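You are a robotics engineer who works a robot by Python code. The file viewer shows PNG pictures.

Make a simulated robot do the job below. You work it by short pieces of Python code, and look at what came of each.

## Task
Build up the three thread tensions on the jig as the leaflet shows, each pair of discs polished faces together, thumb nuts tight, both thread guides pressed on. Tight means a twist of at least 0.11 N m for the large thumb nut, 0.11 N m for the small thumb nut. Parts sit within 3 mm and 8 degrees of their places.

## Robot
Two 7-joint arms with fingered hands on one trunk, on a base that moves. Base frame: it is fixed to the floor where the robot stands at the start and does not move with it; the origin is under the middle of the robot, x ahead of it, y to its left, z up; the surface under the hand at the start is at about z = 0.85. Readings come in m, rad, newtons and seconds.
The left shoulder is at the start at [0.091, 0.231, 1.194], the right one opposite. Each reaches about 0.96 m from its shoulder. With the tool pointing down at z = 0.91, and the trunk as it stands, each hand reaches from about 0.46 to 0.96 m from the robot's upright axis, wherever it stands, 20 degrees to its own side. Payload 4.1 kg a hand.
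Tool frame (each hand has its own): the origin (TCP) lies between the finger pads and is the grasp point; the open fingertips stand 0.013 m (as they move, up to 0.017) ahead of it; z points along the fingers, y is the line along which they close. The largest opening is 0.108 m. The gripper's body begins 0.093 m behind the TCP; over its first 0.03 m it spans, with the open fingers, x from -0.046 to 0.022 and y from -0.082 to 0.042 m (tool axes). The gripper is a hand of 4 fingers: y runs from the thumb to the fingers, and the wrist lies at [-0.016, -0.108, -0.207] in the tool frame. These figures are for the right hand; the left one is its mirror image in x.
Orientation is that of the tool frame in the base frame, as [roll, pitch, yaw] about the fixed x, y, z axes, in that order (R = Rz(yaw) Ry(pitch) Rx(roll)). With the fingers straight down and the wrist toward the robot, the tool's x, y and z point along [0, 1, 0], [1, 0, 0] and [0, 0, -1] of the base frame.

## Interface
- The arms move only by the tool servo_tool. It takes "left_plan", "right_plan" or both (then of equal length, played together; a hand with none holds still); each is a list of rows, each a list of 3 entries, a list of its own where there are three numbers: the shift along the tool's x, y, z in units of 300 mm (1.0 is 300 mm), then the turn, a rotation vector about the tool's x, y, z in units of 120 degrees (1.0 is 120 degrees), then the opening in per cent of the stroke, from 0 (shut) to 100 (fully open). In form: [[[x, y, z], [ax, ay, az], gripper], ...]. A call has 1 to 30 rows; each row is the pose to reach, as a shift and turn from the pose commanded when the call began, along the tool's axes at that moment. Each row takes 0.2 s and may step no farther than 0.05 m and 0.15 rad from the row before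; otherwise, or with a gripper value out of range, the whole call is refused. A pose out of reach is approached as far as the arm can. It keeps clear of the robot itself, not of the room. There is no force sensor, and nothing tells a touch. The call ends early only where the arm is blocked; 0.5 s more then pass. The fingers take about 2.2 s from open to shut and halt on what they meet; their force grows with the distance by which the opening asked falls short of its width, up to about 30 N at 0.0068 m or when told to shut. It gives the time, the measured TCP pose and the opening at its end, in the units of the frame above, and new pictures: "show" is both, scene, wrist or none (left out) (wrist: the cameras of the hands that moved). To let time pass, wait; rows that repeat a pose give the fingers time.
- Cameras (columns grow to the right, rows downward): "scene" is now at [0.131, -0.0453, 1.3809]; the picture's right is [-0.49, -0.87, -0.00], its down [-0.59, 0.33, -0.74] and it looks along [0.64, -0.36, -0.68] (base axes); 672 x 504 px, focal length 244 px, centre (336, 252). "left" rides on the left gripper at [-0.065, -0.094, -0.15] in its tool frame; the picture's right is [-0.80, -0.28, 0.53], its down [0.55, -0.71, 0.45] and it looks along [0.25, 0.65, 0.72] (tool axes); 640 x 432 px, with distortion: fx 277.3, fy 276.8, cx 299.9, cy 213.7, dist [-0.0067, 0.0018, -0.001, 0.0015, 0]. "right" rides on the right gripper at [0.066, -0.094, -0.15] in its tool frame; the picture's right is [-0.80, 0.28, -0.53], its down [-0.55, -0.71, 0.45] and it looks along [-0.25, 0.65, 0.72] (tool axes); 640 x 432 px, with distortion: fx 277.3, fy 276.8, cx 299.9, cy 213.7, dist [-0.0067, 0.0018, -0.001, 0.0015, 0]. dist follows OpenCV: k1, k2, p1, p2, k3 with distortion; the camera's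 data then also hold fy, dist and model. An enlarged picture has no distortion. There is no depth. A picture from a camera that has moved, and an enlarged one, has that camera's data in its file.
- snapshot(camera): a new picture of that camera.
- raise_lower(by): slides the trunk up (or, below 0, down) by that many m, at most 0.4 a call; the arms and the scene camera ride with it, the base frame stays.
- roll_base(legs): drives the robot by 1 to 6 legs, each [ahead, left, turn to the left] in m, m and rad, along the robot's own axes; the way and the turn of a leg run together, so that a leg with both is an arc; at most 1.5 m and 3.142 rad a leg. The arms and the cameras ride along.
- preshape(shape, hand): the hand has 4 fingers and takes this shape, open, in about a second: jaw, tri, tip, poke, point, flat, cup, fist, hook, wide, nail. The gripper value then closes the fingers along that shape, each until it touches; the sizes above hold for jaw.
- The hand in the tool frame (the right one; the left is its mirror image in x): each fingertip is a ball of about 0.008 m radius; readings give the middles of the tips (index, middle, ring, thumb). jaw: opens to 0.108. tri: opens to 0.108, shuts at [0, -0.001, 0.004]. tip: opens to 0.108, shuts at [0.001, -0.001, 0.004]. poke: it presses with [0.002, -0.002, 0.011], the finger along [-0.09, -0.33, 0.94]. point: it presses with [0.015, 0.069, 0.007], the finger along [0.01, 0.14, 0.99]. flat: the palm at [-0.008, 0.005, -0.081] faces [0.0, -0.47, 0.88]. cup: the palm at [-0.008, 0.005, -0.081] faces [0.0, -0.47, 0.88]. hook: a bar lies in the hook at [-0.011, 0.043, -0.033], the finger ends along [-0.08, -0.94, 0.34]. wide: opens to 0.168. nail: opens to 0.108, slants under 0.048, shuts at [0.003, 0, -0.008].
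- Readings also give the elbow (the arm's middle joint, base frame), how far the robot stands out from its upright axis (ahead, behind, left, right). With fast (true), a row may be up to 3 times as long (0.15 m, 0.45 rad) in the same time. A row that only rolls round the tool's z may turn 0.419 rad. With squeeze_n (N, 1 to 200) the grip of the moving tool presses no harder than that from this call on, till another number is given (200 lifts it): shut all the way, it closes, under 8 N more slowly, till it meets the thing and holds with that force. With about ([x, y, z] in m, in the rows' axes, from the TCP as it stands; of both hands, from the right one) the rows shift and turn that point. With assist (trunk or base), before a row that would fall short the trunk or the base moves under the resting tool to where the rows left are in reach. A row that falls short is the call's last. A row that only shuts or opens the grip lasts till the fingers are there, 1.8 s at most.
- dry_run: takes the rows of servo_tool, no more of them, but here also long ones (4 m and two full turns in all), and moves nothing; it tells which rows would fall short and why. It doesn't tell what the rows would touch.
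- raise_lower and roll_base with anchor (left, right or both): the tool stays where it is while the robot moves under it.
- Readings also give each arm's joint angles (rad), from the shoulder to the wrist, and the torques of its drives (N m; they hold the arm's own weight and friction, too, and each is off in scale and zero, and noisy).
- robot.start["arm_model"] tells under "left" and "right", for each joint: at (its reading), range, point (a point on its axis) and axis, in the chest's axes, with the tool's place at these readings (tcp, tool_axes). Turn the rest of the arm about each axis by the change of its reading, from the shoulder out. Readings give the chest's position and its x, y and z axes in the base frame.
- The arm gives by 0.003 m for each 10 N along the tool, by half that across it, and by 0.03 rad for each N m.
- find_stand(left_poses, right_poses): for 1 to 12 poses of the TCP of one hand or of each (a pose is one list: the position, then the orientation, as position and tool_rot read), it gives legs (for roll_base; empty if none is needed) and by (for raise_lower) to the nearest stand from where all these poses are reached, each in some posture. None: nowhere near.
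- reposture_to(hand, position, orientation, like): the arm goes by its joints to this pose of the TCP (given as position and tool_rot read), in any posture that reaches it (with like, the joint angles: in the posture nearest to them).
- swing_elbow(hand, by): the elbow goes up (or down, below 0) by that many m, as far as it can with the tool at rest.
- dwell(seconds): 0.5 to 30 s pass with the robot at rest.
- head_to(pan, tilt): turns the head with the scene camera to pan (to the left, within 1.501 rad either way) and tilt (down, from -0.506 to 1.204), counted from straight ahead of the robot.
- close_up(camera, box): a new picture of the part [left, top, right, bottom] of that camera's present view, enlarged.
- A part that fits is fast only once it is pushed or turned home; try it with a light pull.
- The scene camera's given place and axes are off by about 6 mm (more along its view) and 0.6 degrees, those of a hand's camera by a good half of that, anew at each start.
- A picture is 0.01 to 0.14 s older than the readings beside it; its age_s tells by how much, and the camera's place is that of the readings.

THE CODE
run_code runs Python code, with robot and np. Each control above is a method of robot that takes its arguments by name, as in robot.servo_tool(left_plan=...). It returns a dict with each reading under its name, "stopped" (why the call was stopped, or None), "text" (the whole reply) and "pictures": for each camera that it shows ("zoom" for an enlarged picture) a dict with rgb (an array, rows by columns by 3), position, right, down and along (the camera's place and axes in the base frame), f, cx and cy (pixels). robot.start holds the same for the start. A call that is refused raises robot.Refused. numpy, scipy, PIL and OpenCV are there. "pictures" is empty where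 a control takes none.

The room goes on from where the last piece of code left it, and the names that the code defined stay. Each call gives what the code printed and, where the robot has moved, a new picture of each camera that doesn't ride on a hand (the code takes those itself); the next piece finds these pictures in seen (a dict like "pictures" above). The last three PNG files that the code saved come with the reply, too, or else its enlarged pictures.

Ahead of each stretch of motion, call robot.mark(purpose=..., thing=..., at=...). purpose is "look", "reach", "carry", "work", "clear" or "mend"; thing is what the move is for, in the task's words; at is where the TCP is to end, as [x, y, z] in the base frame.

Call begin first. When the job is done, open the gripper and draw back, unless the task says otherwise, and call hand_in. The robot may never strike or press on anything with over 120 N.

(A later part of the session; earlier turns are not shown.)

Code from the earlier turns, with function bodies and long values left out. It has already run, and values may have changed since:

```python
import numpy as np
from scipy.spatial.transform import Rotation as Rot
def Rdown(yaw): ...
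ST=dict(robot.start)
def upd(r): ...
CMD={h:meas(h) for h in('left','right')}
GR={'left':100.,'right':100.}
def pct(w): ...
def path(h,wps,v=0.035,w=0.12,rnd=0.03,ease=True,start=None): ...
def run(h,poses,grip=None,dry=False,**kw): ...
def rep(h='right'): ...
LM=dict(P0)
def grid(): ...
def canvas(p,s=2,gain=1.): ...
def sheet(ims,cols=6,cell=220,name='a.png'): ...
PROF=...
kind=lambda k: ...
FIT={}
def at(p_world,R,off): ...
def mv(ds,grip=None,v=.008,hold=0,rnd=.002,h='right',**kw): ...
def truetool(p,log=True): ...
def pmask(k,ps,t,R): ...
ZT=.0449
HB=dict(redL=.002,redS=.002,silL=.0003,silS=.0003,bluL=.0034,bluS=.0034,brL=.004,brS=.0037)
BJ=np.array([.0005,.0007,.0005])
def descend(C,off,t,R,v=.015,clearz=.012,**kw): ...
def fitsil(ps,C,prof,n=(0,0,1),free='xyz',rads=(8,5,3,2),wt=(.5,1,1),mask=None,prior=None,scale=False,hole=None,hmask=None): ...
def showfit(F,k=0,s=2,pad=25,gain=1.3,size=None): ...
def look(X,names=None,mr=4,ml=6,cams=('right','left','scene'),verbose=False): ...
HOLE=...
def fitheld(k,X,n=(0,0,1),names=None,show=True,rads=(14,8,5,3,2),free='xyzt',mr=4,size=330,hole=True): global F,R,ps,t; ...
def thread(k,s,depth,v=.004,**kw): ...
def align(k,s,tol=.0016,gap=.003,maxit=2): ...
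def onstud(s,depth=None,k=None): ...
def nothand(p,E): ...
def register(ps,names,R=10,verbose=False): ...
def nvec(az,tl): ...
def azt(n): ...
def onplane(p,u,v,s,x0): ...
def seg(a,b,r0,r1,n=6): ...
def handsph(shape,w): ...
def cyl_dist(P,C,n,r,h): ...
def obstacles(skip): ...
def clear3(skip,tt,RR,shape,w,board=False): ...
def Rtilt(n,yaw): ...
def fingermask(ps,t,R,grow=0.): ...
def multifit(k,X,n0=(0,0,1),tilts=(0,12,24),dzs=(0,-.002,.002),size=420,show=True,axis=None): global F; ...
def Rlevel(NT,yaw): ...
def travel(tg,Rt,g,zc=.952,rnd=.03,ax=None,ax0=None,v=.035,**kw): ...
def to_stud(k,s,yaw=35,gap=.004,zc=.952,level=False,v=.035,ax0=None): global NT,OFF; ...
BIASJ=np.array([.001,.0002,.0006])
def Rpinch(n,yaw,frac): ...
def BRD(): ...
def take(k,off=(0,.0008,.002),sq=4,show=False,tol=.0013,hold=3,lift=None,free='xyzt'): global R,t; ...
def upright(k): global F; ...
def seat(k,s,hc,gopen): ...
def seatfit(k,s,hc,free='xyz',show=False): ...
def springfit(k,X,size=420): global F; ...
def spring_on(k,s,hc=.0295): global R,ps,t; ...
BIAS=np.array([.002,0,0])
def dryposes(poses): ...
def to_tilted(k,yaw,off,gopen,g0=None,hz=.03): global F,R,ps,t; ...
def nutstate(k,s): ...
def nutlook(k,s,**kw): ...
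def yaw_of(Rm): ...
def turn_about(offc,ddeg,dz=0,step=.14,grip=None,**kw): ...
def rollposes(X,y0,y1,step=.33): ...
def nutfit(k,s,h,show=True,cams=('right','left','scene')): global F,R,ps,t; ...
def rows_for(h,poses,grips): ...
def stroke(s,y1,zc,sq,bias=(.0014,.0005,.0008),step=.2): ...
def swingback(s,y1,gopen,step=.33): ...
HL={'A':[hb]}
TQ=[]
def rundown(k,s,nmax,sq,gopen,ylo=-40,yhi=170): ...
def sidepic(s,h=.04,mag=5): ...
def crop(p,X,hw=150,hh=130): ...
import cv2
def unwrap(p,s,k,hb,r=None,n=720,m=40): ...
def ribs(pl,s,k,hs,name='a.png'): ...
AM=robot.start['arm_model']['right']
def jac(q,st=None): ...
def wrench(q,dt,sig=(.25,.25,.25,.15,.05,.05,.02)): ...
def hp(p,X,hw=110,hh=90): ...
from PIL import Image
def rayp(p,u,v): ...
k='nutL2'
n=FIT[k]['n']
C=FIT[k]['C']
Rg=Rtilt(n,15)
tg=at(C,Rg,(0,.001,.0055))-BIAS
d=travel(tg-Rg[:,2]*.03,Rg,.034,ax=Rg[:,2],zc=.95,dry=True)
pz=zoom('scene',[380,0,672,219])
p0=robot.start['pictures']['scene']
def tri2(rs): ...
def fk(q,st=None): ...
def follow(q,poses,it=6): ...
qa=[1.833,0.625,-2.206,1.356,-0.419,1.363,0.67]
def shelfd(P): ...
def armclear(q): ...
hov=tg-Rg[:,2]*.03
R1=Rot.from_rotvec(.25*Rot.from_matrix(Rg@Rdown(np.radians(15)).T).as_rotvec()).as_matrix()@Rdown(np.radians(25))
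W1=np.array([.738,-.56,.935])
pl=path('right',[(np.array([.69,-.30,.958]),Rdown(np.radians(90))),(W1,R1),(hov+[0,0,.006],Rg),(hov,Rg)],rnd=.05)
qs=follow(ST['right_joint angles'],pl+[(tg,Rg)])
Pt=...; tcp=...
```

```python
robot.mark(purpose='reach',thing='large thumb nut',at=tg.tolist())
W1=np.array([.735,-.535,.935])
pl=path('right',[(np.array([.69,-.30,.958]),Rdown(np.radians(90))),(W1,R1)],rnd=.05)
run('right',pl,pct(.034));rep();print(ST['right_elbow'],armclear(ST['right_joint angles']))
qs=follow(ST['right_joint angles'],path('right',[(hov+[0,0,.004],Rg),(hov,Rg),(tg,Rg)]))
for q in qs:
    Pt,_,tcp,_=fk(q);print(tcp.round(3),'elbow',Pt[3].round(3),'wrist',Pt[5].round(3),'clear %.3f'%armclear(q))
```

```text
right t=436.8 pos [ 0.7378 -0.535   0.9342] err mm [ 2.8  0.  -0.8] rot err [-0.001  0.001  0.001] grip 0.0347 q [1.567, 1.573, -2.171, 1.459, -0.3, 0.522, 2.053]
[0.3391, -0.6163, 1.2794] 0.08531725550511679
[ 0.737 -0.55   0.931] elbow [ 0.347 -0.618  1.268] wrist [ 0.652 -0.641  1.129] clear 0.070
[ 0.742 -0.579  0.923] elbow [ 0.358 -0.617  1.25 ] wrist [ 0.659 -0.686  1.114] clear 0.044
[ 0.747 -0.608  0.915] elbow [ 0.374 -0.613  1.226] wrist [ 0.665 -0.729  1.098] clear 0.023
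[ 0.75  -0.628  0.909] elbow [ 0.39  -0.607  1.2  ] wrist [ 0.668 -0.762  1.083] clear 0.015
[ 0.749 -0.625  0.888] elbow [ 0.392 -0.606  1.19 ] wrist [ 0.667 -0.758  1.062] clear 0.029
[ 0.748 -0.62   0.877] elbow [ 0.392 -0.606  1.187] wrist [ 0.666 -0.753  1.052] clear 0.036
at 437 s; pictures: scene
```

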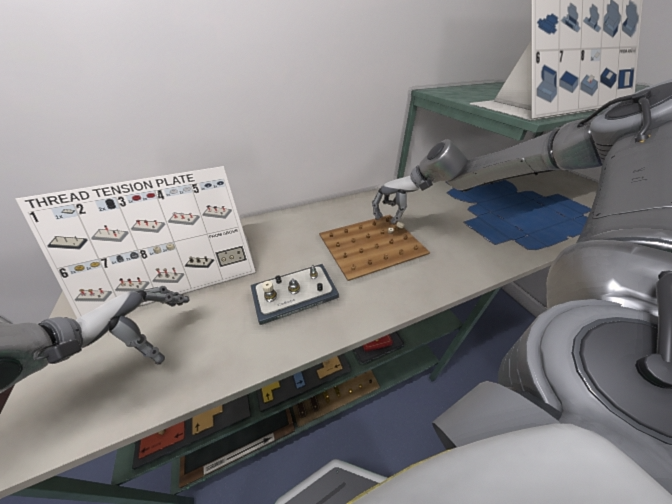

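```python
r=upd(robot.swing_elbow(hand='right',by=-.16));print(r['stopped']);rep();print(ST['right_elbow'])
qs=follow(ST['right_joint angles'],path('right',[(hov+[0,0,.004],Rg),(hov,Rg),(tg,Rg)]))
for q in qs:
    Pt,_,tcp,_=fk(q);print(tcp.round(3),q.round(2),'elbow',Pt[3].round(3),'wrist',Pt[5].round(3),'clear %.3f'%armclear(q))
ps=look(C,BRD(),mr=3.5);t,R=truetool(ps[0])
F=fitsil(ps,C,PROF[kind(k)],n=n,free='xyzt',rads=(8,5,3,2),wt=(.8,1,1),mask=pmask(k,ps,t,R),hole=HOLE[kind(k)],hmask=fingermask(ps,t,R),prior=.1)
print(k,F['C'],((F['C']-C)*1e3).round(1),azt(F['n']),azt(n),F['inl'])
sheet([showfit(F,i,size=330,gain=1.3,pad=30) for i in range(3)],3,330)
```

```text
None
right t=439.2 pos [ 0.7366 -0.5352  0.9335] err mm [ 1.6 -0.2 -1.5] rot err [-0.001 -0.001 -0.002] grip 0.0345 q [0.527, 1.372, -0.489, 1.3, -1.271, 1.004, 2.587]
[0.3128, -0.638, 1.118]
[ 0.737 -0.55   0.931] [ 0.53  1.34 -0.48  1.21 -1.22  1.04  2.53] elbow [ 0.321 -0.632  1.112] wrist [ 0.653 -0.641  1.129] clear 0.072
[ 0.742 -0.579  0.923] [ 0.55  1.29 -0.47  1.03 -1.14  1.12  2.46] elbow [ 0.333 -0.626  1.099] wrist [ 0.659 -0.686  1.114] clear 0.055
[ 0.747 -0.608  0.915] [ 0.6   1.24 -0.48  0.82 -1.08  1.22  2.39] elbow [ 0.353 -0.615  1.089] wrist [ 0.665 -0.729  1.098] clear 0.031
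[ 0.75  -0.628  0.909] [ 0.67  1.18 -0.5   0.6  -1.04  1.32  2.33] elbow [ 0.377 -0.601  1.084] wrist [ 0.668 -0.762  1.083] clear 0.030
[ 0.749 -0.625  0.888] [ 0.65  1.16 -0.5   0.6  -1.04  1.29  2.31] elbow [ 0.376 -0.598  1.073] wrist [ 0.667 -0.758  1.062] clear 0.051
[ 0.748 -0.62   0.877] [ 0.63  1.15 -0.49  0.62 -1.03  1.27  2.32] elbow [ 0.372 -0.598  1.067] wrist [ 0.666 -0.753  1.052] clear 0.062
true tool [ 0.7386 -0.5354  0.9329] -cmd mm [ 3.6 -0.4 -2.1] -meas [ 2.  -0.2 -0.6] rot [ 0.8 -1.6 -0.8]
nutL2 [ 0.7509 -0.618   0.8718] [ 0.6 -0.9 -0.8] [-81.4  27.9] [-78.2  27. ] [10, 41, 74, 0, 0, 36]
at 439 s; pictures: scene, a.png
```

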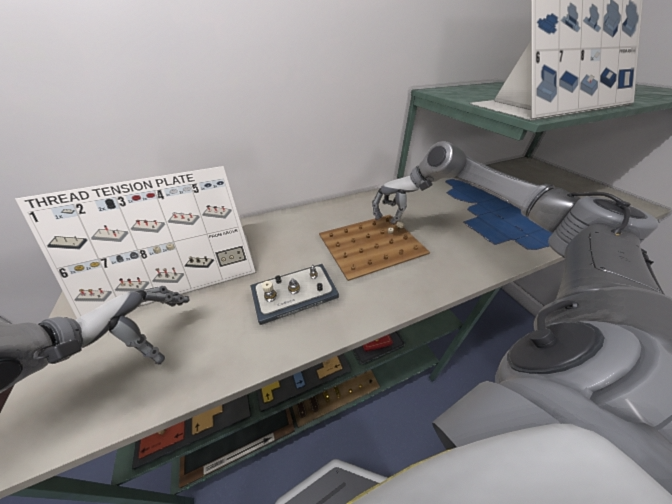

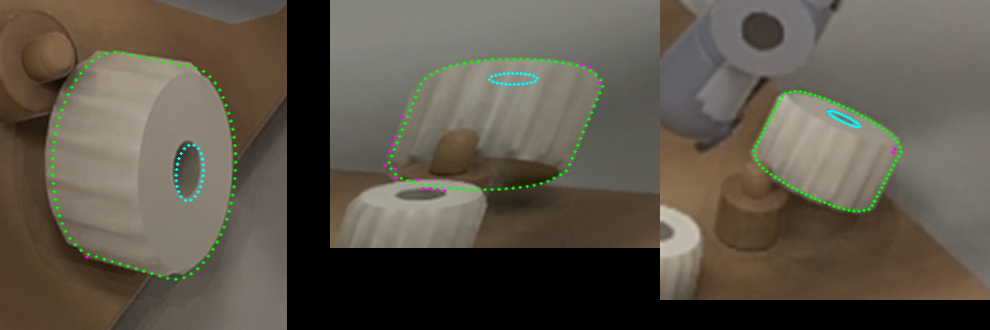

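```python
C=(FIT[k]['C']+F['C'])/2;n=FIT[k]['n']+F['n'];n/=np.linalg.norm(n)
Rg=Rtilt(n,15);off=(0,.001,.0055);tg=at(C,Rg,off)-BIAS;hov=tg-Rg[:,2]*.026
pl=path('right',[(hov+[0,.004,.005],Rg),(hov,Rg)],v=.03)
print(run('right',pl,pct(.034),dry=True)['text'][:60])
run('right',pl,pct(.034));rep();print(ST['right_elbow'],armclear(ST['right_joint angles']))
ps=look(C,BRD(),mr=3.5);t,R=truetool(ps[0])
F=fitsil(ps,C,PROF[kind(k)],n=n,free='xyzt',rads=(8,5,3,2),wt=(.8,1,1),mask=pmask(k,ps,t,R),hole=HOLE[kind(k)],hmask=fingermask(ps,t,R),prior=.1)
print(k,F['C'],((F['C']-C)*1e3).round(1),azt(F['n']),azt(n),F['inl'],'in tool',R.T@(F['C']-t),ST['right_fingertips'])
sheet([showfit(F,i,size=330,gain=1.3,pad=30) for i in range(3)],3,330)
```

```text
every row is in reach
right fingertips at the last pose, as 
right t=440.9 pos [ 0.7508 -0.6316  0.9006] err mm [0.6 0.5 0.5] rot err [ 0.004  0.001 -0.001] grip 0.0345 q [0.646, 1.183, -0.496, 0.623, -1.011, 1.3, 2.33]
[0.3711, -0.606, 1.0791] 0.0351844437778449
true tool [ 0.7516 -0.631   0.9005] -cmd mm [1.3 1.1 0.4] -meas [ 0.8  0.6 -0.1] rot [ 4.2  2.4 -1.5]
nutL2 [ 0.7507 -0.6176  0.8719] [ 0.1 -0.  -0.3] [-77.7  28.2] [-79.8  27.5] [47, 47, 69, 36, 4, 28] in tool [-0.0016  0.0015  0.0315] [[0.0096, 0.0247, 0.0035], [-0.0093, 0.0251, 0.0042], [-0.0271, -0.0067, -0.0598], [-0.0021, -0.0252, 0.0026]]
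at 441 s; pictures: scene, a.png
```

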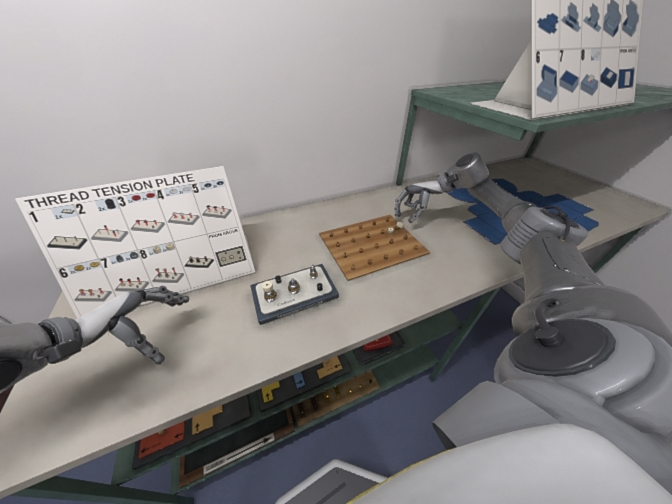

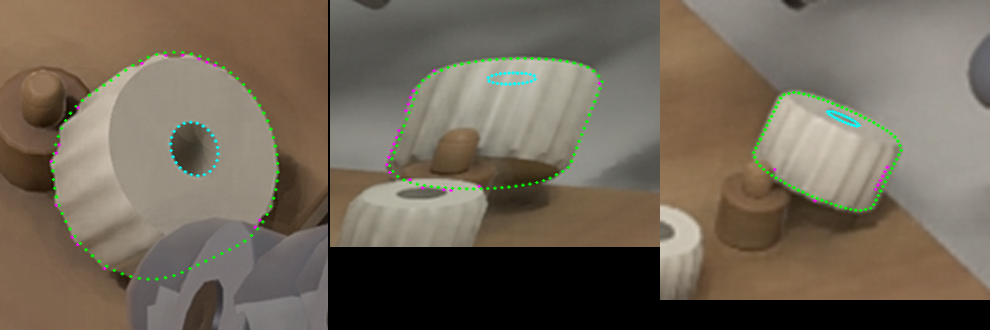

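```python
take('nutL2',(0,.001,.005),sq=6,show=True,lift=nvec(-78,10))
print(armclear(ST['right_joint angles']),ST['right_fingertips'])
```

```text
true tool [ 0.7512 -0.6216  0.8761] -cmd mm [ 2.5 -0.7  0.2] -meas [ 1.7 -0.4  0.2] rot [-1.   1.8 -2.3]
before closing, off by (tool) [ 1.6 -0.6  0.6]
right t=444.2 pos [ 0.7493 -0.6195  0.8759] err mm [ 1.4  0.1 -0.2] rot err [-0.    -0.    -0.002] grip 0.0171 q [0.6, 1.164, -0.49, 0.663, -1.007, 1.25, 2.328]
right t=445.4 pos [ 0.7491 -0.6229  0.8961] err mm [0.5 0.1 0.3] rot err [ 0.002  0.004 -0.003] grip 0.016 q [0.616, 1.189, -0.492, 0.677, -1.007, 1.267, 2.353]
true tool [ 0.7506 -0.623   0.8956] -cmd mm [ 2.   0.1 -0.2] -meas [ 1.5 -0.1 -0.5] rot [ 0.6  2.1 -0.9]
nutL2 C [ 0.751  -0.6207  0.8914] n [ 0.0381 -0.4436  0.8954] [28, 46, 36, 33, 2, 35] in tool [-0.0001  0.0008  0.0047] tips [[0.0098, 0.0135, 0.0039], [-0.0095, 0.0152, 0.0036], [-0.0273, -0.004, -0.0704], [-0.0009, -0.0181, 0.003]]
[-85.1  26.4]
0.04232557194279165 [[0.0098, 0.0135, 0.0039], [-0.0095, 0.0152, 0.0036], [-0.0273, -0.004, -0.0704], [-0.0009, -0.0181, 0.003]]
at 445 s; pictures: scene, a.png
```

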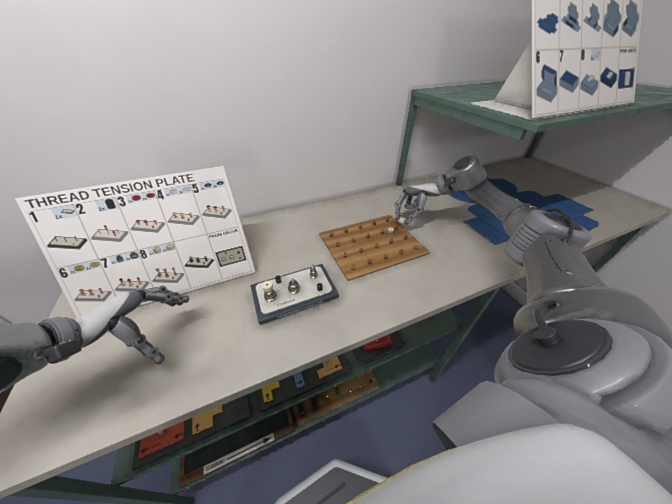

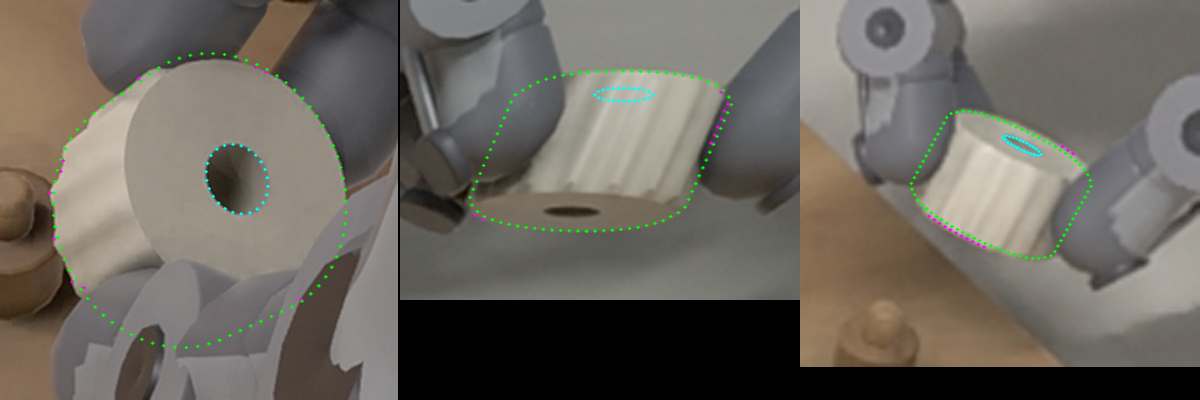

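```python
print(BIASJ,BJ)
OFF=R.T@(F['C']-t);NT=R.T@F['n'];print(OFF,NT)
s='B';Rp=Rlevel(NT,170);top=LM['c:'+s]+[0,0,ZT];hovB=at(top+[0,0,HB['nutL']+.004],Rp,OFF)-BIASJ
R1=Rot.from_rotvec(.3*Rot.from_matrix(Rg@Rdown(np.radians(15)).T).as_rotvec()).as_matrix()@Rdown(np.radians(28))
wps=[(np.array([.742,-.565,.925]),R1),(np.array([.70,-.37,.962]),Rdown(np.radians(95))),(np.r_[hovB[:2],.965],Rp),(hovB+[0,0,.012],Rp)]
plB=path('right',wps,rnd=.03,v=.03)+[(hovB+[0,0,z],Rp) for z in(.007,.003,0)]
qs=follow(ST['right_joint angles'],plB);print(len(plB))
for q,(tt,RR) in list(zip(qs,plB))[::2]:
    Pt,_,tcp,_=fk(q);print(tt.round(3),q.round(2),'elbow',Pt[3].round(3),'clear %.3f'%armclear(q))
print(run('right',plB,dry=True)['text'])
```

```text
[0.001  0.0002 0.0006] [0.0005 0.0007 0.0005]
[-0.0001  0.0008  0.0047] [ 0.0237 -0.0405 -0.9989]
30
[ 0.748 -0.615  0.9  ] [ 0.61  1.2  -0.49  0.73 -1.03  1.24  2.34] elbow [ 0.361 -0.609  1.079] clear 0.042
[ 0.744 -0.58   0.917] [ 0.55  1.29 -0.49  1.02 -1.12  1.12  2.37] elbow [ 0.335 -0.625  1.097] clear 0.057
[ 0.737 -0.544  0.929] [ 0.56  1.31 -0.5   1.16 -1.17  1.12  2.31] elbow [ 0.333 -0.627  1.106] clear 0.073
[ 0.729 -0.507  0.936] [ 0.6   1.28 -0.51  1.19 -1.16  1.22  2.17] elbow [ 0.346 -0.622  1.103] clear 0.087
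[ 0.721 -0.468  0.943] [ 0.66  1.25 -0.53  1.23 -1.16  1.32  2.04] elbow [ 0.362 -0.613  1.101] clear 0.100
[ 0.713 -0.43   0.951] [ 0.72  1.21 -0.56  1.27 -1.17  1.42  1.93] elbow [ 0.382 -0.603  1.099] clear 0.109
[ 0.705 -0.391  0.958] [ 0.79  1.16 -0.6   1.3  -1.19  1.52  1.83] elbow [ 0.405 -0.589  1.098] clear 0.125
[ 0.696 -0.355  0.962] [ 0.86  1.09 -0.64  1.32 -1.2   1.62  1.73] elbow [ 0.429 -0.571  1.096] clear 0.150
[ 0.687 -0.321  0.963] [ 0.92  1.02 -0.69  1.33 -1.21  1.71  1.62] elbow [ 0.454 -0.55   1.094] clear 0.176
[ 0.679 -0.288  0.963] [ 0.99  0.95 -0.74  1.33 -1.23  1.81  1.51] elbow [ 0.478 -0.525  1.093] clear 0.193
[ 0.67  -0.254  0.964] [ 1.05  0.87 -0.79  1.34 -1.25  1.89  1.4 ] elbow [ 0.502 -0.496  1.094] clear 0.215
[ 0.662 -0.221  0.964] [ 1.1   0.79 -0.84  1.34 -1.28  1.97  1.29] elbow [ 0.523 -0.465  1.095] clear 0.243
[ 0.655 -0.196  0.964] [ 1.17  0.73 -0.93  1.34 -1.28  2.01  1.15] elbow [ 0.54  -0.439  1.107] clear 0.266
[ 0.651 -0.181  0.95 ] [ 1.18  0.7  -0.97  1.34 -1.29  2.    1.12] elbow [ 0.544 -0.429  1.103] clear 0.276
[ 0.651 -0.181  0.941] [ 1.17  0.7  -0.98  1.34 -1.3   1.99  1.11] elbow [ 0.543 -0.429  1.099] clear 0.277
every row is in reach
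right fingertips at the last pose, as now bent (base frame): [[0.638, -0.189, 0.934], [0.64, -0.169, 0.934], [0.659, -0.153, 1.009], [0.671, -0.183, 0.936]]
at 445 s; pictures: scene
```

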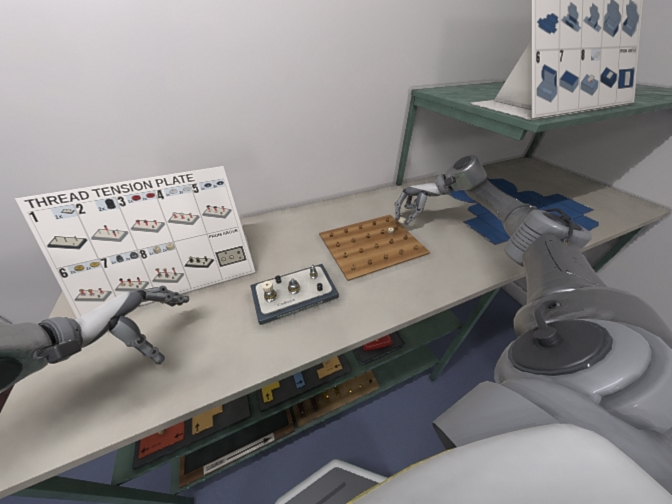

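```python
robot.mark(purpose='carry',thing='large thumb nut',at=(hovB-[0,0,.008]).tolist())
run('right',plB);rep();print(ST['right_elbow'])
fitheld(k,lambda t,R:t+R@OFF,Rp@NT,size=400);print('to stud top mm',((F['C']-top)*1e3).round(1),azt(F['n']))
```

```text
right t=452.7 pos [ 0.6512 -0.1814  0.9372] err mm [-0.1 -0.2 -1.2] rot err [-0.002 -0.005 -0.003] grip 0.0158 q [1.342, 0.798, -1.318, 1.379, -1.098, 1.777, 1.051]
[0.5491, -0.4441, 1.1654]
true tool [ 0.6512 -0.1803  0.9383] -cmd mm [-0.1  0.9 -0.1] -meas [0.  1.1 1.1] rot [-1.9 -4.2 -3.3]
nutL2 C [ 0.6512 -0.1814  0.9346] n [-0.0308 -0.0045  0.9995] [26, 19, 0, 36, 36, 0] in tool [0.001  0.     0.0038] tips [[0.0094, 0.0125, 0.004], [-0.0086, 0.0152, 0.0036], [-0.0273, -0.0059, -0.069], [-0.0009, -0.0181, 0.003]]
to stud top mm [-0.6 -0.5 11.4] [-171.7    1.8]
at 453 s; pictures: scene, a.png
```

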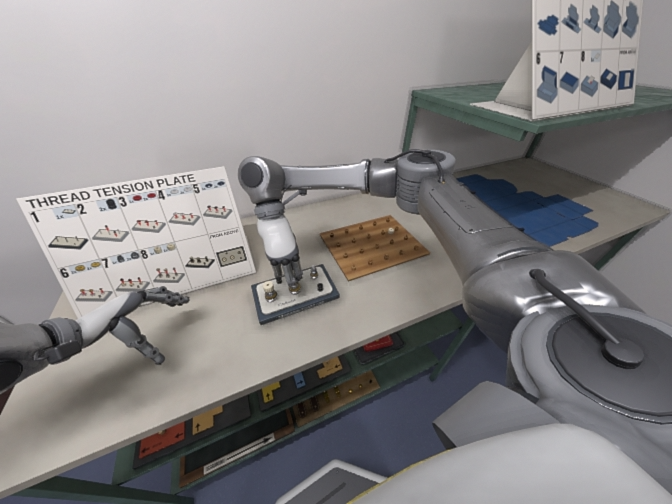

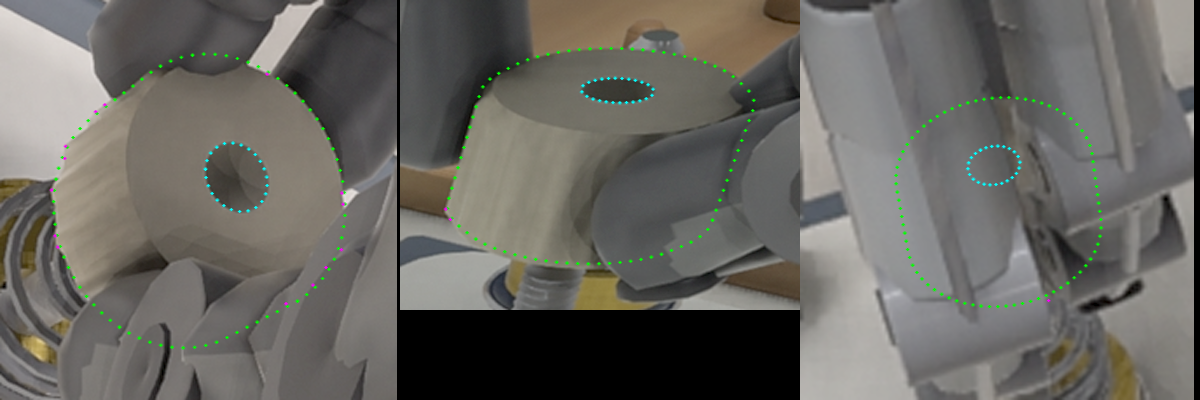

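```python
thread('nutL2','B',.0035-.0071,v=.003);print(azt(F['n']),ST['right_joint torques'])
```

```text
right t=454.2 pos [ 0.6526 -0.1807  0.9314] err mm [ 0.9 -0.   0.9] rot err [-0.002 -0.005 -0.003] grip 0.0156 q [1.335, 0.787, -1.323, 1.367, -1.105, 1.772, 1.044]
true tool [ 0.6527 -0.1788  0.9316] -cmd mm [0.9 1.9 1.1] -meas [0.1 1.9 0.2] rot [-1.7 -4.3 -3.6]
nutL2 C [ 0.6521 -0.18    0.9278] n [-0.0466  0.0451  0.9979] [35, 16, 0, 36, 36, 0] in tool [0.0012 0.0005 0.0038] tips [[0.0087, 0.0131, 0.005], [-0.0086, 0.0152, 0.0036], [-0.0273, -0.0059, -0.069], [-0.0009, -0.0181, 0.003]]
to stud top mm [0.4 0.9 4.6]
[136.    3.7] [20.43, 8.05, 12.78, 2.06, 1.34, 0.04, -0.05]
at 454 s; pictures: scene, a.png
```

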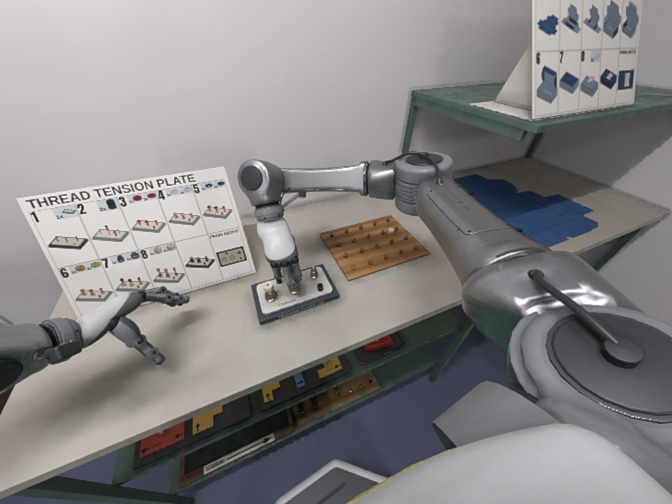

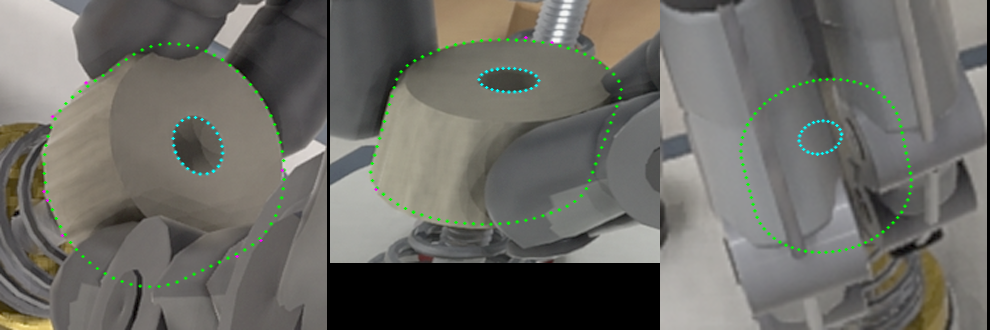

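```python
mv([[-.0003,-.0006,-.0045]],v=.002);rep()
nutlook('nutL2','B',size=400);print(azt(F['n']),ST['right_joint torques'],((F['C']-top)*1e3).round(1))
```

```text
right t=455.5 pos [ 0.6526 -0.1798  0.9268] err mm [1.2 1.5 0.8] rot err [-0.001  0.    -0.002] grip 0.0169 q [1.332, 0.785, -1.325, 1.363, -1.108, 1.768, 1.038]
true tool [ 0.6526 -0.1788  0.9281] -cmd mm [1.1 2.4 2.1] -meas [-0.   1.   1.3] rot [-1.8 -2.8 -2.7]
nutL2 C [ 0.6519 -0.1808  0.9253] n [-0.0205 -0.0073  0.9998] [25, 17, 0, 36, 29, 1] in tool [0.002  0.0004 0.0028] tips [[0.0099, 0.0138, 0.0037], [-0.0099, 0.0143, 0.0042], [-0.0274, -0.0049, -0.0696], [0.0006, -0.0183, 0.003]]
  nut off [0.2 0.1] bottom over plate 39.94 tilt [-160.4    1.2] tq [19.63, 7.74, 11.82, 1.39, 0.96, -0.28, -0.17]
[-160.4    1.2] [19.63, 7.74, 11.82, 1.39, 0.96, -0.28, -0.17] [0.2 0.1 2.1]
at 455 s; pictures: scene, a.png
```

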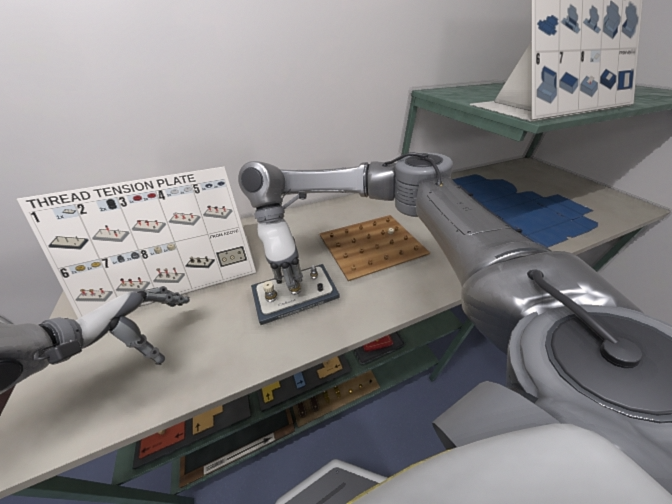

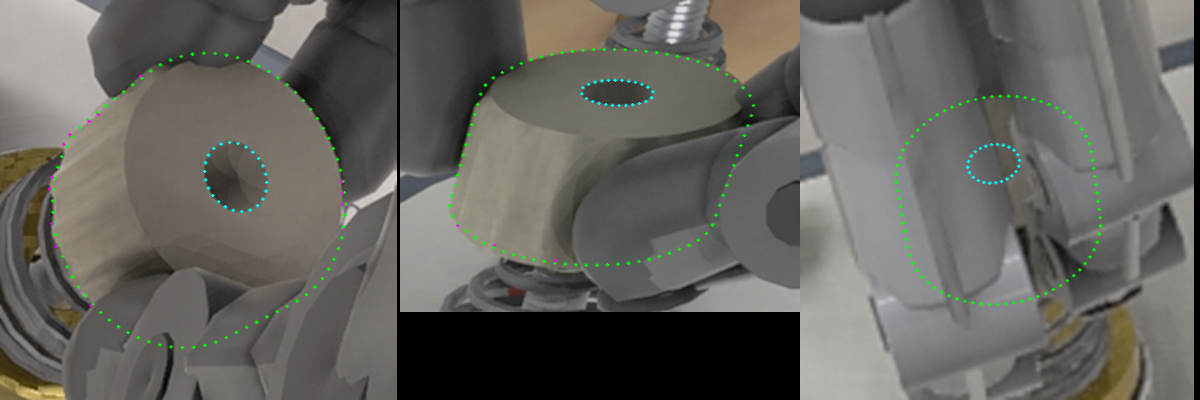

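```python
offc=np.array([.0015,.0005,.003])
d=turn_about(offc,-205,dz=-.0005,step=.14,dry=True);print(d['text'][:200])
assert 'every row' in d['text']
robot.mark(purpose='work',thing='large thumb nut',at=[0.6517,-0.1809,0.924])
turn_about(offc,-205,dz=-.0005,step=.14);rep();print(ST['right_elbow'])
nutlook('nutL2','B',size=400)
```

```text
every row is in reach
right fingertips at the last pose, as now bent (base frame): [[0.667, -0.183, 0.921], [0.657, -0.2, 0.921], [0.633, -0.206, 0.994], [0.636, -0.173, 0.923]]
right t=462.4 pos [ 0.6524 -0.183   0.9257] err mm [2.8 0.8 0.2] rot err [ 0.    -0.    -0.004] grip 0.0156 q [1.922, 0.871, -2.119, 2.398, 1.021, -1.314, 2.639]
[0.5245, -0.4167, 1.3472]
true tool [ 0.6503 -0.1832  0.9263] -cmd mm [0.8 0.6 0.8] -meas [-2.1 -0.2  0.6] rot [ 0.7  1.5 -5.2]
nutL2 C [ 0.652  -0.1809  0.9247] n [-0.0028 -0.005   1.    ] [29, 32, 3, 36, 30, 0] in tool [0.0028 0.0001 0.0016] tips [[0.0099, 0.0138, 0.0037], [-0.0095, 0.0143, 0.0045], [-0.0273, -0.0046, -0.0715], [-0.001, -0.0182, 0.0024]]
  nut off [ 0.3 -0. ] bottom over plate 39.37 tilt [-119.     0.3] tq [15.28, 4.73, 7.07, 0.87, -0.17, -0.66, -0.11]
at 462 s; pictures: scene, a.png
```

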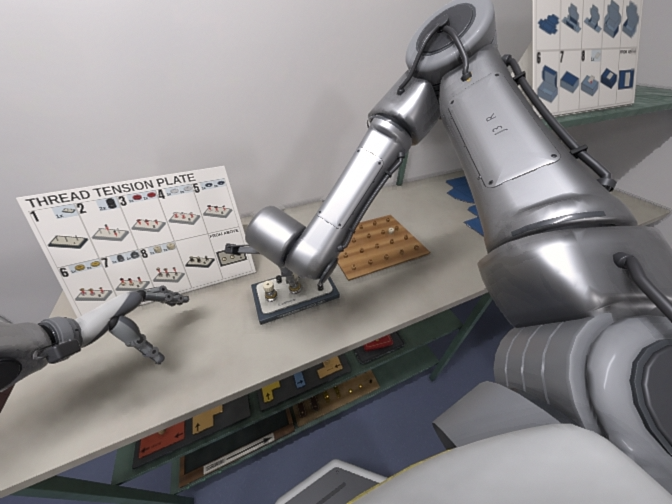

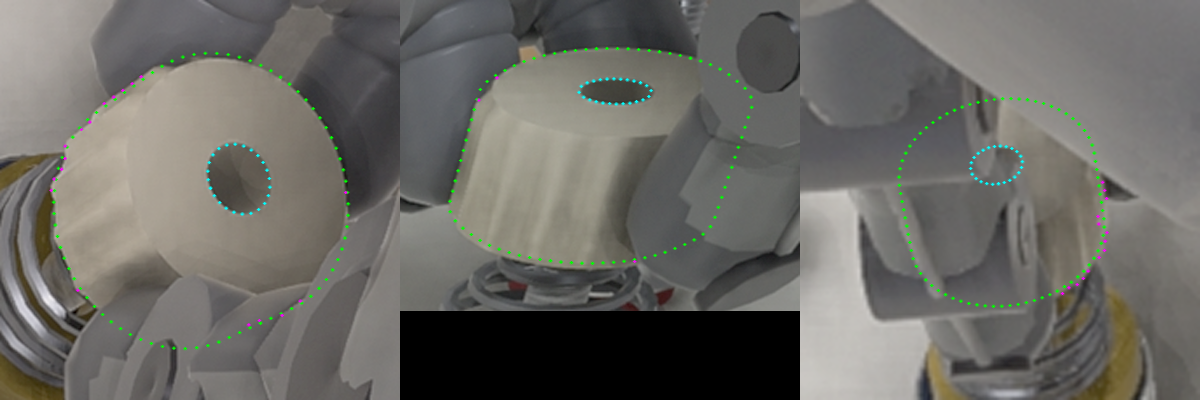

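```python
SB=np.array([.0014,.0005,.0008])
def swingback(s,y1,gopen,step=.33,zc=None):
    tc,Rc=CMD['right'];y0=yaw_of(Rc);X=np.r_[LM['c:'+s][:2]-SB[:2],tc[2] if zc is None else zc-SB[2]]
    R0=Rdown(np.radians(y0));first=[(tc,Rc)]
    if np.linalg.norm(X-tc)>.001 or Rot.from_matrix(R0@Rc.T).magnitude()>.01: first+=[(X,Rdown(np.radians(y0+4)))];y0+=4
    pl=first+rollposes(X,y0,y1,step)
    d=run('right',pl,pct(gopen),dry=True);assert 'every row' in d['text'],d['text']
    run('right',pl,pct(gopen));rep()
def stroke(s,y1,zc,sq,step=.2):
    tc,Rc=CMD['right'];y0=yaw_of(Rc);y0+=360*(y0<-130);X=np.r_[LM['c:'+s][:2],zc]-SB
    pl=[(X,Rc)]*3+rollposes(X,y0,y1,step);gs=[GR['right']]+[0]*(len(pl)-1)
    if np.linalg.norm(X-tc)<.0012: pl=pl[1:];gs=gs[1:]
    d=run('right',pl,gs,dry=True);assert 'every row' in d['text'],d['text']
    run('right',pl,gs,squeeze_n=sq);rep()
def rundown(k,s,nmax,sq,gopen,ylo=-55,yhi=185):
    for i in range(nmax):
        h0=HL[s][-1];z=LM['c:'+s][2]+h0+HB[kind(k)]+.0025;stroke(s,ylo,z,sq);tq=ST['right_joint torques'];TQ.append((s,sq,ylo,tq,ST['right_joint angles'],ST['right_fingertips']))
        swingback(s,yhi,gopen,zc=z-.0006);h=nutfit(k,s,h0-.0006,cams=('right','left'));HL[s].append(h);print('sank %.2f'%((h0-h)*1e3),tq)
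        if h0-h<.0004: break
HL['B']=[.03937]
swingback('B',185,.035,zc=LM['c:B'][2]+.03937+.0071+.0025);print(ST['right_elbow'])
HL['B']=[nutfit('nutL2','B',.03937,cams=('right','left'))]
```

```text
right t=466.9 pos [ 0.6523 -0.1821  0.9262] err mm [ 2.  -0.7 -0.2] rot err [0.003 0.001 0.001] grip 0.0352 q [1.803, 0.721, -2.131, 1.391, -0.648, 1.497, 0.508]
[0.5584, -0.375, 1.2933]
true tool [ 0.6513 -0.1799  0.9272] -cmd mm [1.  1.5 0.8] -meas [-1.   2.2  1. ] rot [ 2.5 -2.6  2.2]
nutL2 bottom 39.44 [29, 37, 36, 36] in tool [ 0.0011 -0.0003  0.0024] yaw -174.9 tq [21.19, 6.61, 8.77, -2.15, 1.07, 0.54, 0.02] [[0.0092, 0.0248, 0.0039], [-0.0097, 0.0249, 0.0037], [-0.0264, -0.0084, -0.0604], [-0.0026, -0.0265, 0.0026]]
at 467 s; pictures: scene, a.png
```

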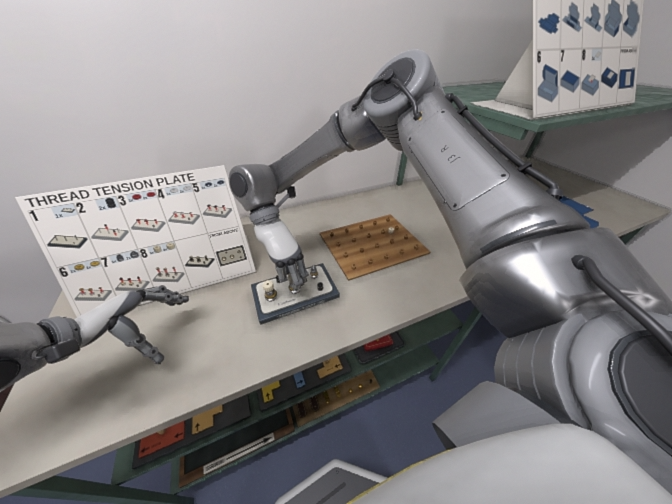

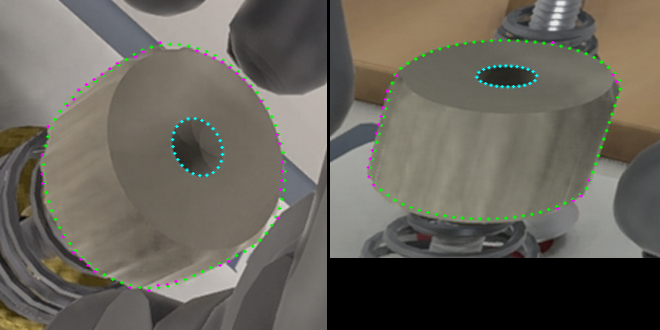

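```python
rundown('nutL2','B',2,6,.035);print(HL['B'])
```

```text
right t=472.8 pos [ 0.6524 -0.183   0.9268] err mm [ 2.1 -1.6  0.3] rot err [0.002 0.003 0.   ] grip 0.0176 q [1.902, 0.768, -2.012, 2.313, 1.306, -1.484, 2.862]
right t=477.3 pos [ 0.6515 -0.1823  0.9253] err mm [ 1.2 -0.9 -0.6] rot err [ 0.003 -0.003  0.003] grip 0.0346 q [1.815, 0.714, -2.157, 1.396, -0.632, 1.477, 0.494]
true tool [ 0.6512 -0.1793  0.9265] -cmd mm [0.9 2.2 0.6] -meas [-0.3  3.   1.2] rot [ 3.7 -7.5  2.7]
nutL2 bottom 38.80 [28, 30, 36, 34] in tool [ 0.0017 -0.0003  0.0023] yaw -174.8 tq [21.25, 6.28, 8.99, -1.97, 1.11, 0.48, 0.01] [[0.0091, 0.0253, 0.0042], [-0.0102, 0.0241, 0.0036], [-0.0268, -0.0083, -0.0604], [-0.0018, -0.0247, 0.0034]]
sank 0.64 [18.26, 4.6, 12.12, 0.17, -1.14, -0.29, 0.08]
right t=483.2 pos [ 0.6514 -0.1818  0.9256] err mm [ 1.1 -0.4 -0.3] rot err [0.001 0.003 0.005] grip 0.0185 q [1.909, 0.768, -2.014, 2.313, 1.311, -1.482, 2.859]
right t=487.7 pos [ 0.6509 -0.1815  0.926 ] err mm [ 0.6 -0.1  0.7] rot err [ 0.    -0.005  0.003] grip 0.0364 q [1.815, 0.714, -2.155, 1.398, -0.634, 1.48, 0.497]
true tool [ 0.6508 -0.1797  0.9266] -cmd mm [0.5 1.7 1.3] -meas [-0.1  1.8  0.6] rot [ 2.5 -7.   2.5]
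nutL2 bottom 38.16 [37, 49, 35, 34] in tool [ 0.0013 -0.0008  0.003 ] yaw -174.9 tq [21.15, 6.83, 8.5, -2.0, 1.03, 0.43, -0.02] [[0.0095, 0.025, 0.0037], [-0.0094, 0.0252, 0.0041], [-0.0275, -0.0072, -0.0595], [-0.0019, -0.0259, 0.0036]]
sank 0.65 [18.52, 5.17, 10.76, -0.17, -0.96, -0.6, -0.03]
[np.float64(0.03943971235534104), np.float64(0.0388023921554601), np.float64(0.03815654176696847)]
at 488 s; pictures: scene, a.png
```

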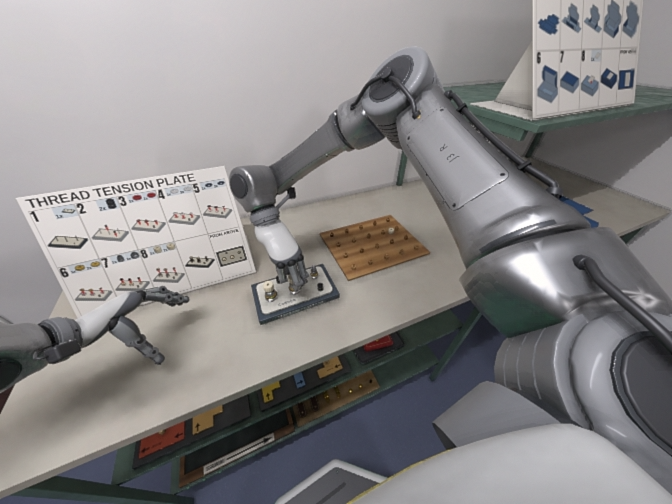

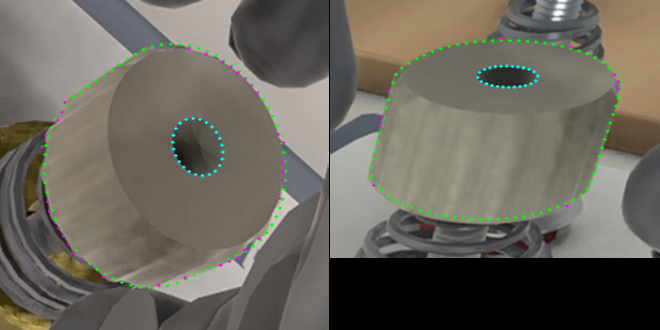

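```python
rundown('nutL2','B',3,6,.035);print(HL['B'])
```

```text
right t=493.6 pos [ 0.6513 -0.1806  0.9256] err mm [1.  0.8 0.4] rot err [-0.003 -0.007 -0.005] grip 0.0177 q [1.901, 0.77, -2.004, 2.316, 1.306, -1.497, 2.875]
right t=497.8 pos [ 0.6509 -0.1815  0.9271] err mm [ 0.6 -0.1  2.5] rot err [ 0.006  0.002 -0.   ] grip 0.0366 q [1.798, 0.717, -2.135, 1.391, -0.644, 1.491, 0.503]
true tool [ 0.6509 -0.1792  0.9264] -cmd mm [0.6 2.2 1.8] -meas [-0.   2.3 -0.7] rot [5.8 0.3 1.3]
nutL2 bottom 37.51 [20, 37, 36, 36] in tool [ 0.0018 -0.0007  0.0036] yaw -174.9 tq [20.82, 7.01, 8.74, -1.94, 1.06, 0.48, -0.03] [[0.0105, 0.0249, 0.004], [-0.0088, 0.0251, 0.0053], [-0.0274, -0.0081, -0.0604], [-0.002, -0.0259, 0.004]]
sank 0.65 [16.71, 4.43, 9.01, 1.94, 0.03, -0.47, -0.2]
right t=503.7 pos [ 0.6516 -0.1825  0.9234] err mm [ 1.3 -1.1 -1.2] rot err [ 0.002  0.002 -0.004] grip 0.017 q [1.899, 0.766, -2.012, 2.311, 1.306, -1.485, 2.869]
right t=508.1 pos [ 0.6503 -0.1815  0.9234] err mm [-0.  -0.1 -0.6] rot err [0.005 0.001 0.001] grip 0.0344 q [1.81, 0.717, -2.152, 1.398, -0.634, 1.482, 0.497]
true tool [ 0.6501 -0.18    0.9258] -cmd mm [-0.2  1.4  1.8] -meas [-0.2  1.5  2.4] rot [ 6.1 -0.8  0.1]
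nutL2 bottom 36.86 [28, 40, 36, 36] in tool [ 0.0011 -0.0015  0.0036] yaw -175.0 tq [21.2, 6.53, 8.67, -2.21, 1.13, 0.53, -0.03] [[0.0086, 0.0253, 0.0042], [-0.0093, 0.0247, 0.0039], [-0.0272, -0.0073, -0.0599], [-0.0027, -0.0255, 0.003]]
sank 0.64 [17.11, 5.04, 8.94, 0.85, -0.32, -0.68, -0.11]
right t=514.4 pos [ 0.6513 -0.1837  0.9251] err mm [ 1.  -2.3  1.2] rot err [ 0.002 -0.004 -0.009] grip 0.0174 q [1.895, 0.77, -2.007, 2.311, 1.306, -1.492, 2.871]
right t=519.0 pos [ 0.6516 -0.1812  0.9238] err mm [1.3 0.2 0.5] rot err [0.002 0.002 0.004] grip 0.0352 q [1.813, 0.709, -2.161, 1.391, -0.627, 1.484, 0.49]
true tool [ 0.6513 -0.1796  0.9243] -cmd mm [1.  1.8 1. ] -meas [-0.3  1.6  0.5] rot [3.1 1.5 2.5]
nutL2 bottom 36.24 [24, 35, 34, 36] in tool [ 0.0013 -0.0003  0.0027] yaw -174.9 tq [21.24, 6.77, 9.2, -1.86, 1.1, 0.43, -0.02] [[0.0092, 0.0249, 0.0043], [-0.0092, 0.0252, 0.0038], [-0.0262, -0.0061, -0.0598], [-0.0015, -0.0258, 0.0033]]
sank 0.62 [17.19, 4.55, 9.23, 1.79, -0.09, -0.53, -0.19]
[np.float64(0.03943971235534104), np.float64(0.0388023921554601), np.float64(0.03815654176696847), np.float64(0.037507913849497025), np.float64(0.036864737207926594), np.float64(0.03624105390264642)]
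at 519 s; pictures: scene, a.png
```

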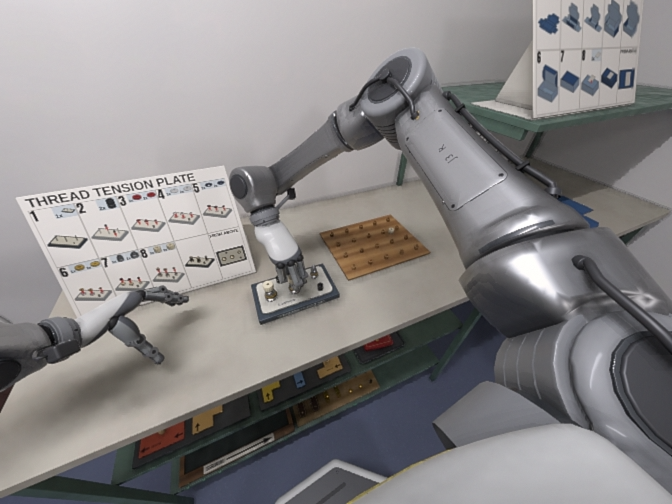

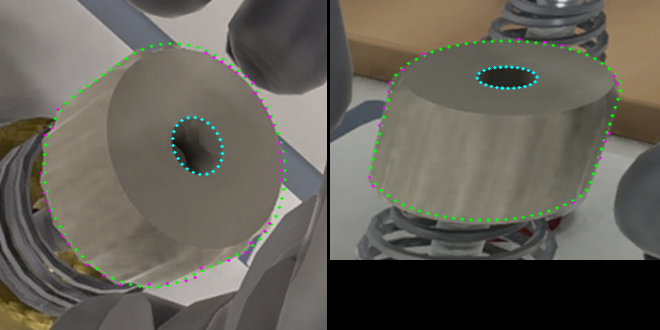

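```python
z=LM['c:B'][2]+.0360+.0071+.0025
stroke('B',15,z,8);print(ST['right_joint torques'],ST['right_fingertips'])
PB0=sidepic('B');h=nutfit('nutL2','B',.0359,cams=('right','left'))
tqa=np.array(ST['right_joint torques'])
```

```text
right t=523.7 pos [ 0.6515 -0.1804  0.9236] err mm [1.2 1.  0.5] rot err [-0.001  0.003  0.004] grip 0.0173 q [1.998, 1.018, -2.438, 2.377, 0.356, -0.757, 2.124]
[14.03, 3.71, 4.93, 0.71, 0.08, -1.0, -0.14] [[0.01, 0.0122, 0.0039], [-0.0088, 0.0162, 0.0044], [-0.0267, -0.0037, -0.0715], [-0.0006, -0.0184, 0.0031]]
true tool [ 0.6516 -0.1802  0.9239] -cmd mm [1.3 1.2 0.8] -meas [0.1 0.2 0.3] rot [-1.3  3.6  4.8]
nutL2 bottom 35.81 [29, 28, 18, 36] in tool [-0.0007 -0.0001  0.0027] yaw 15.3 tq [14.03, 3.71, 4.93, 0.71, 0.08, -1.0, -0.14] [[0.01, 0.0122, 0.0039], [-0.0088, 0.0162, 0.0044], [-0.0267, -0.0037, -0.0715], [-0.0006, -0.0184, 0.0031]]
at 524 s; pictures: scene, a.png
```

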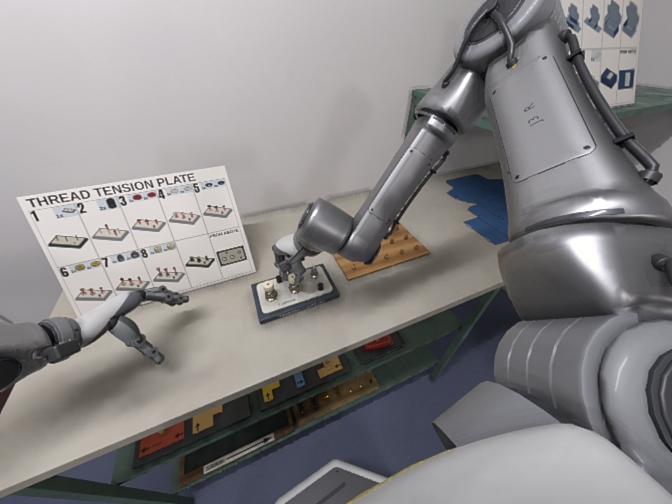

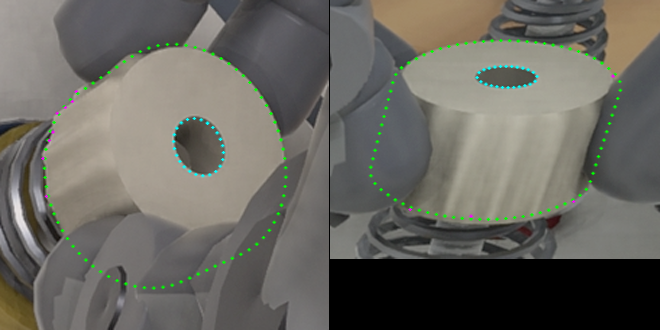

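```python
def tighten(s,dy,sq):
    tc,Rc=CMD['right'];y0=yaw_of(Rc);pl=[(tc,Rc)]+rollposes(tc,y0,y0-dy,.1)
    d=run('right',pl,0,dry=True);assert 'every row' in d['text'],d['text']
    run('right',pl,0,squeeze_n=sq);rep();print(ST['right_joint torques'],ST['right_fingertips'])
tighten('B',33,20)
tq1=np.array(ST['right_joint torques']);q1=np.array(ST['right_joint angles'])
PB1=sidepic('B');X=LM['c:B']+[0,0,.04]
sheet([canvas(dict(rgb=crop(p,X)),2,1.8) for p in (PB0,PB1)],2,600,'b.png')
o=ribs([PB0,PB1],'B','nutL2',[.03584,.03584])
```

```text
right t=525.8 pos [ 0.6517 -0.1809  0.9237] err mm [1.4 0.5 0.6] rot err [ 0.004 -0.004  0.005] grip 0.0138 q [1.883, 0.927, -2.164, 2.433, 0.771, -1.253, 2.428]
[14.13, 4.43, 6.55, 2.59, 0.21, -0.68, -0.05] [[0.0104, 0.0126, 0.004], [-0.0089, 0.0165, 0.005], [-0.0271, -0.005, -0.0705], [-0.0002, -0.0174, 0.0029]]
at 526 s; pictures: scene, b.png, a.png
```

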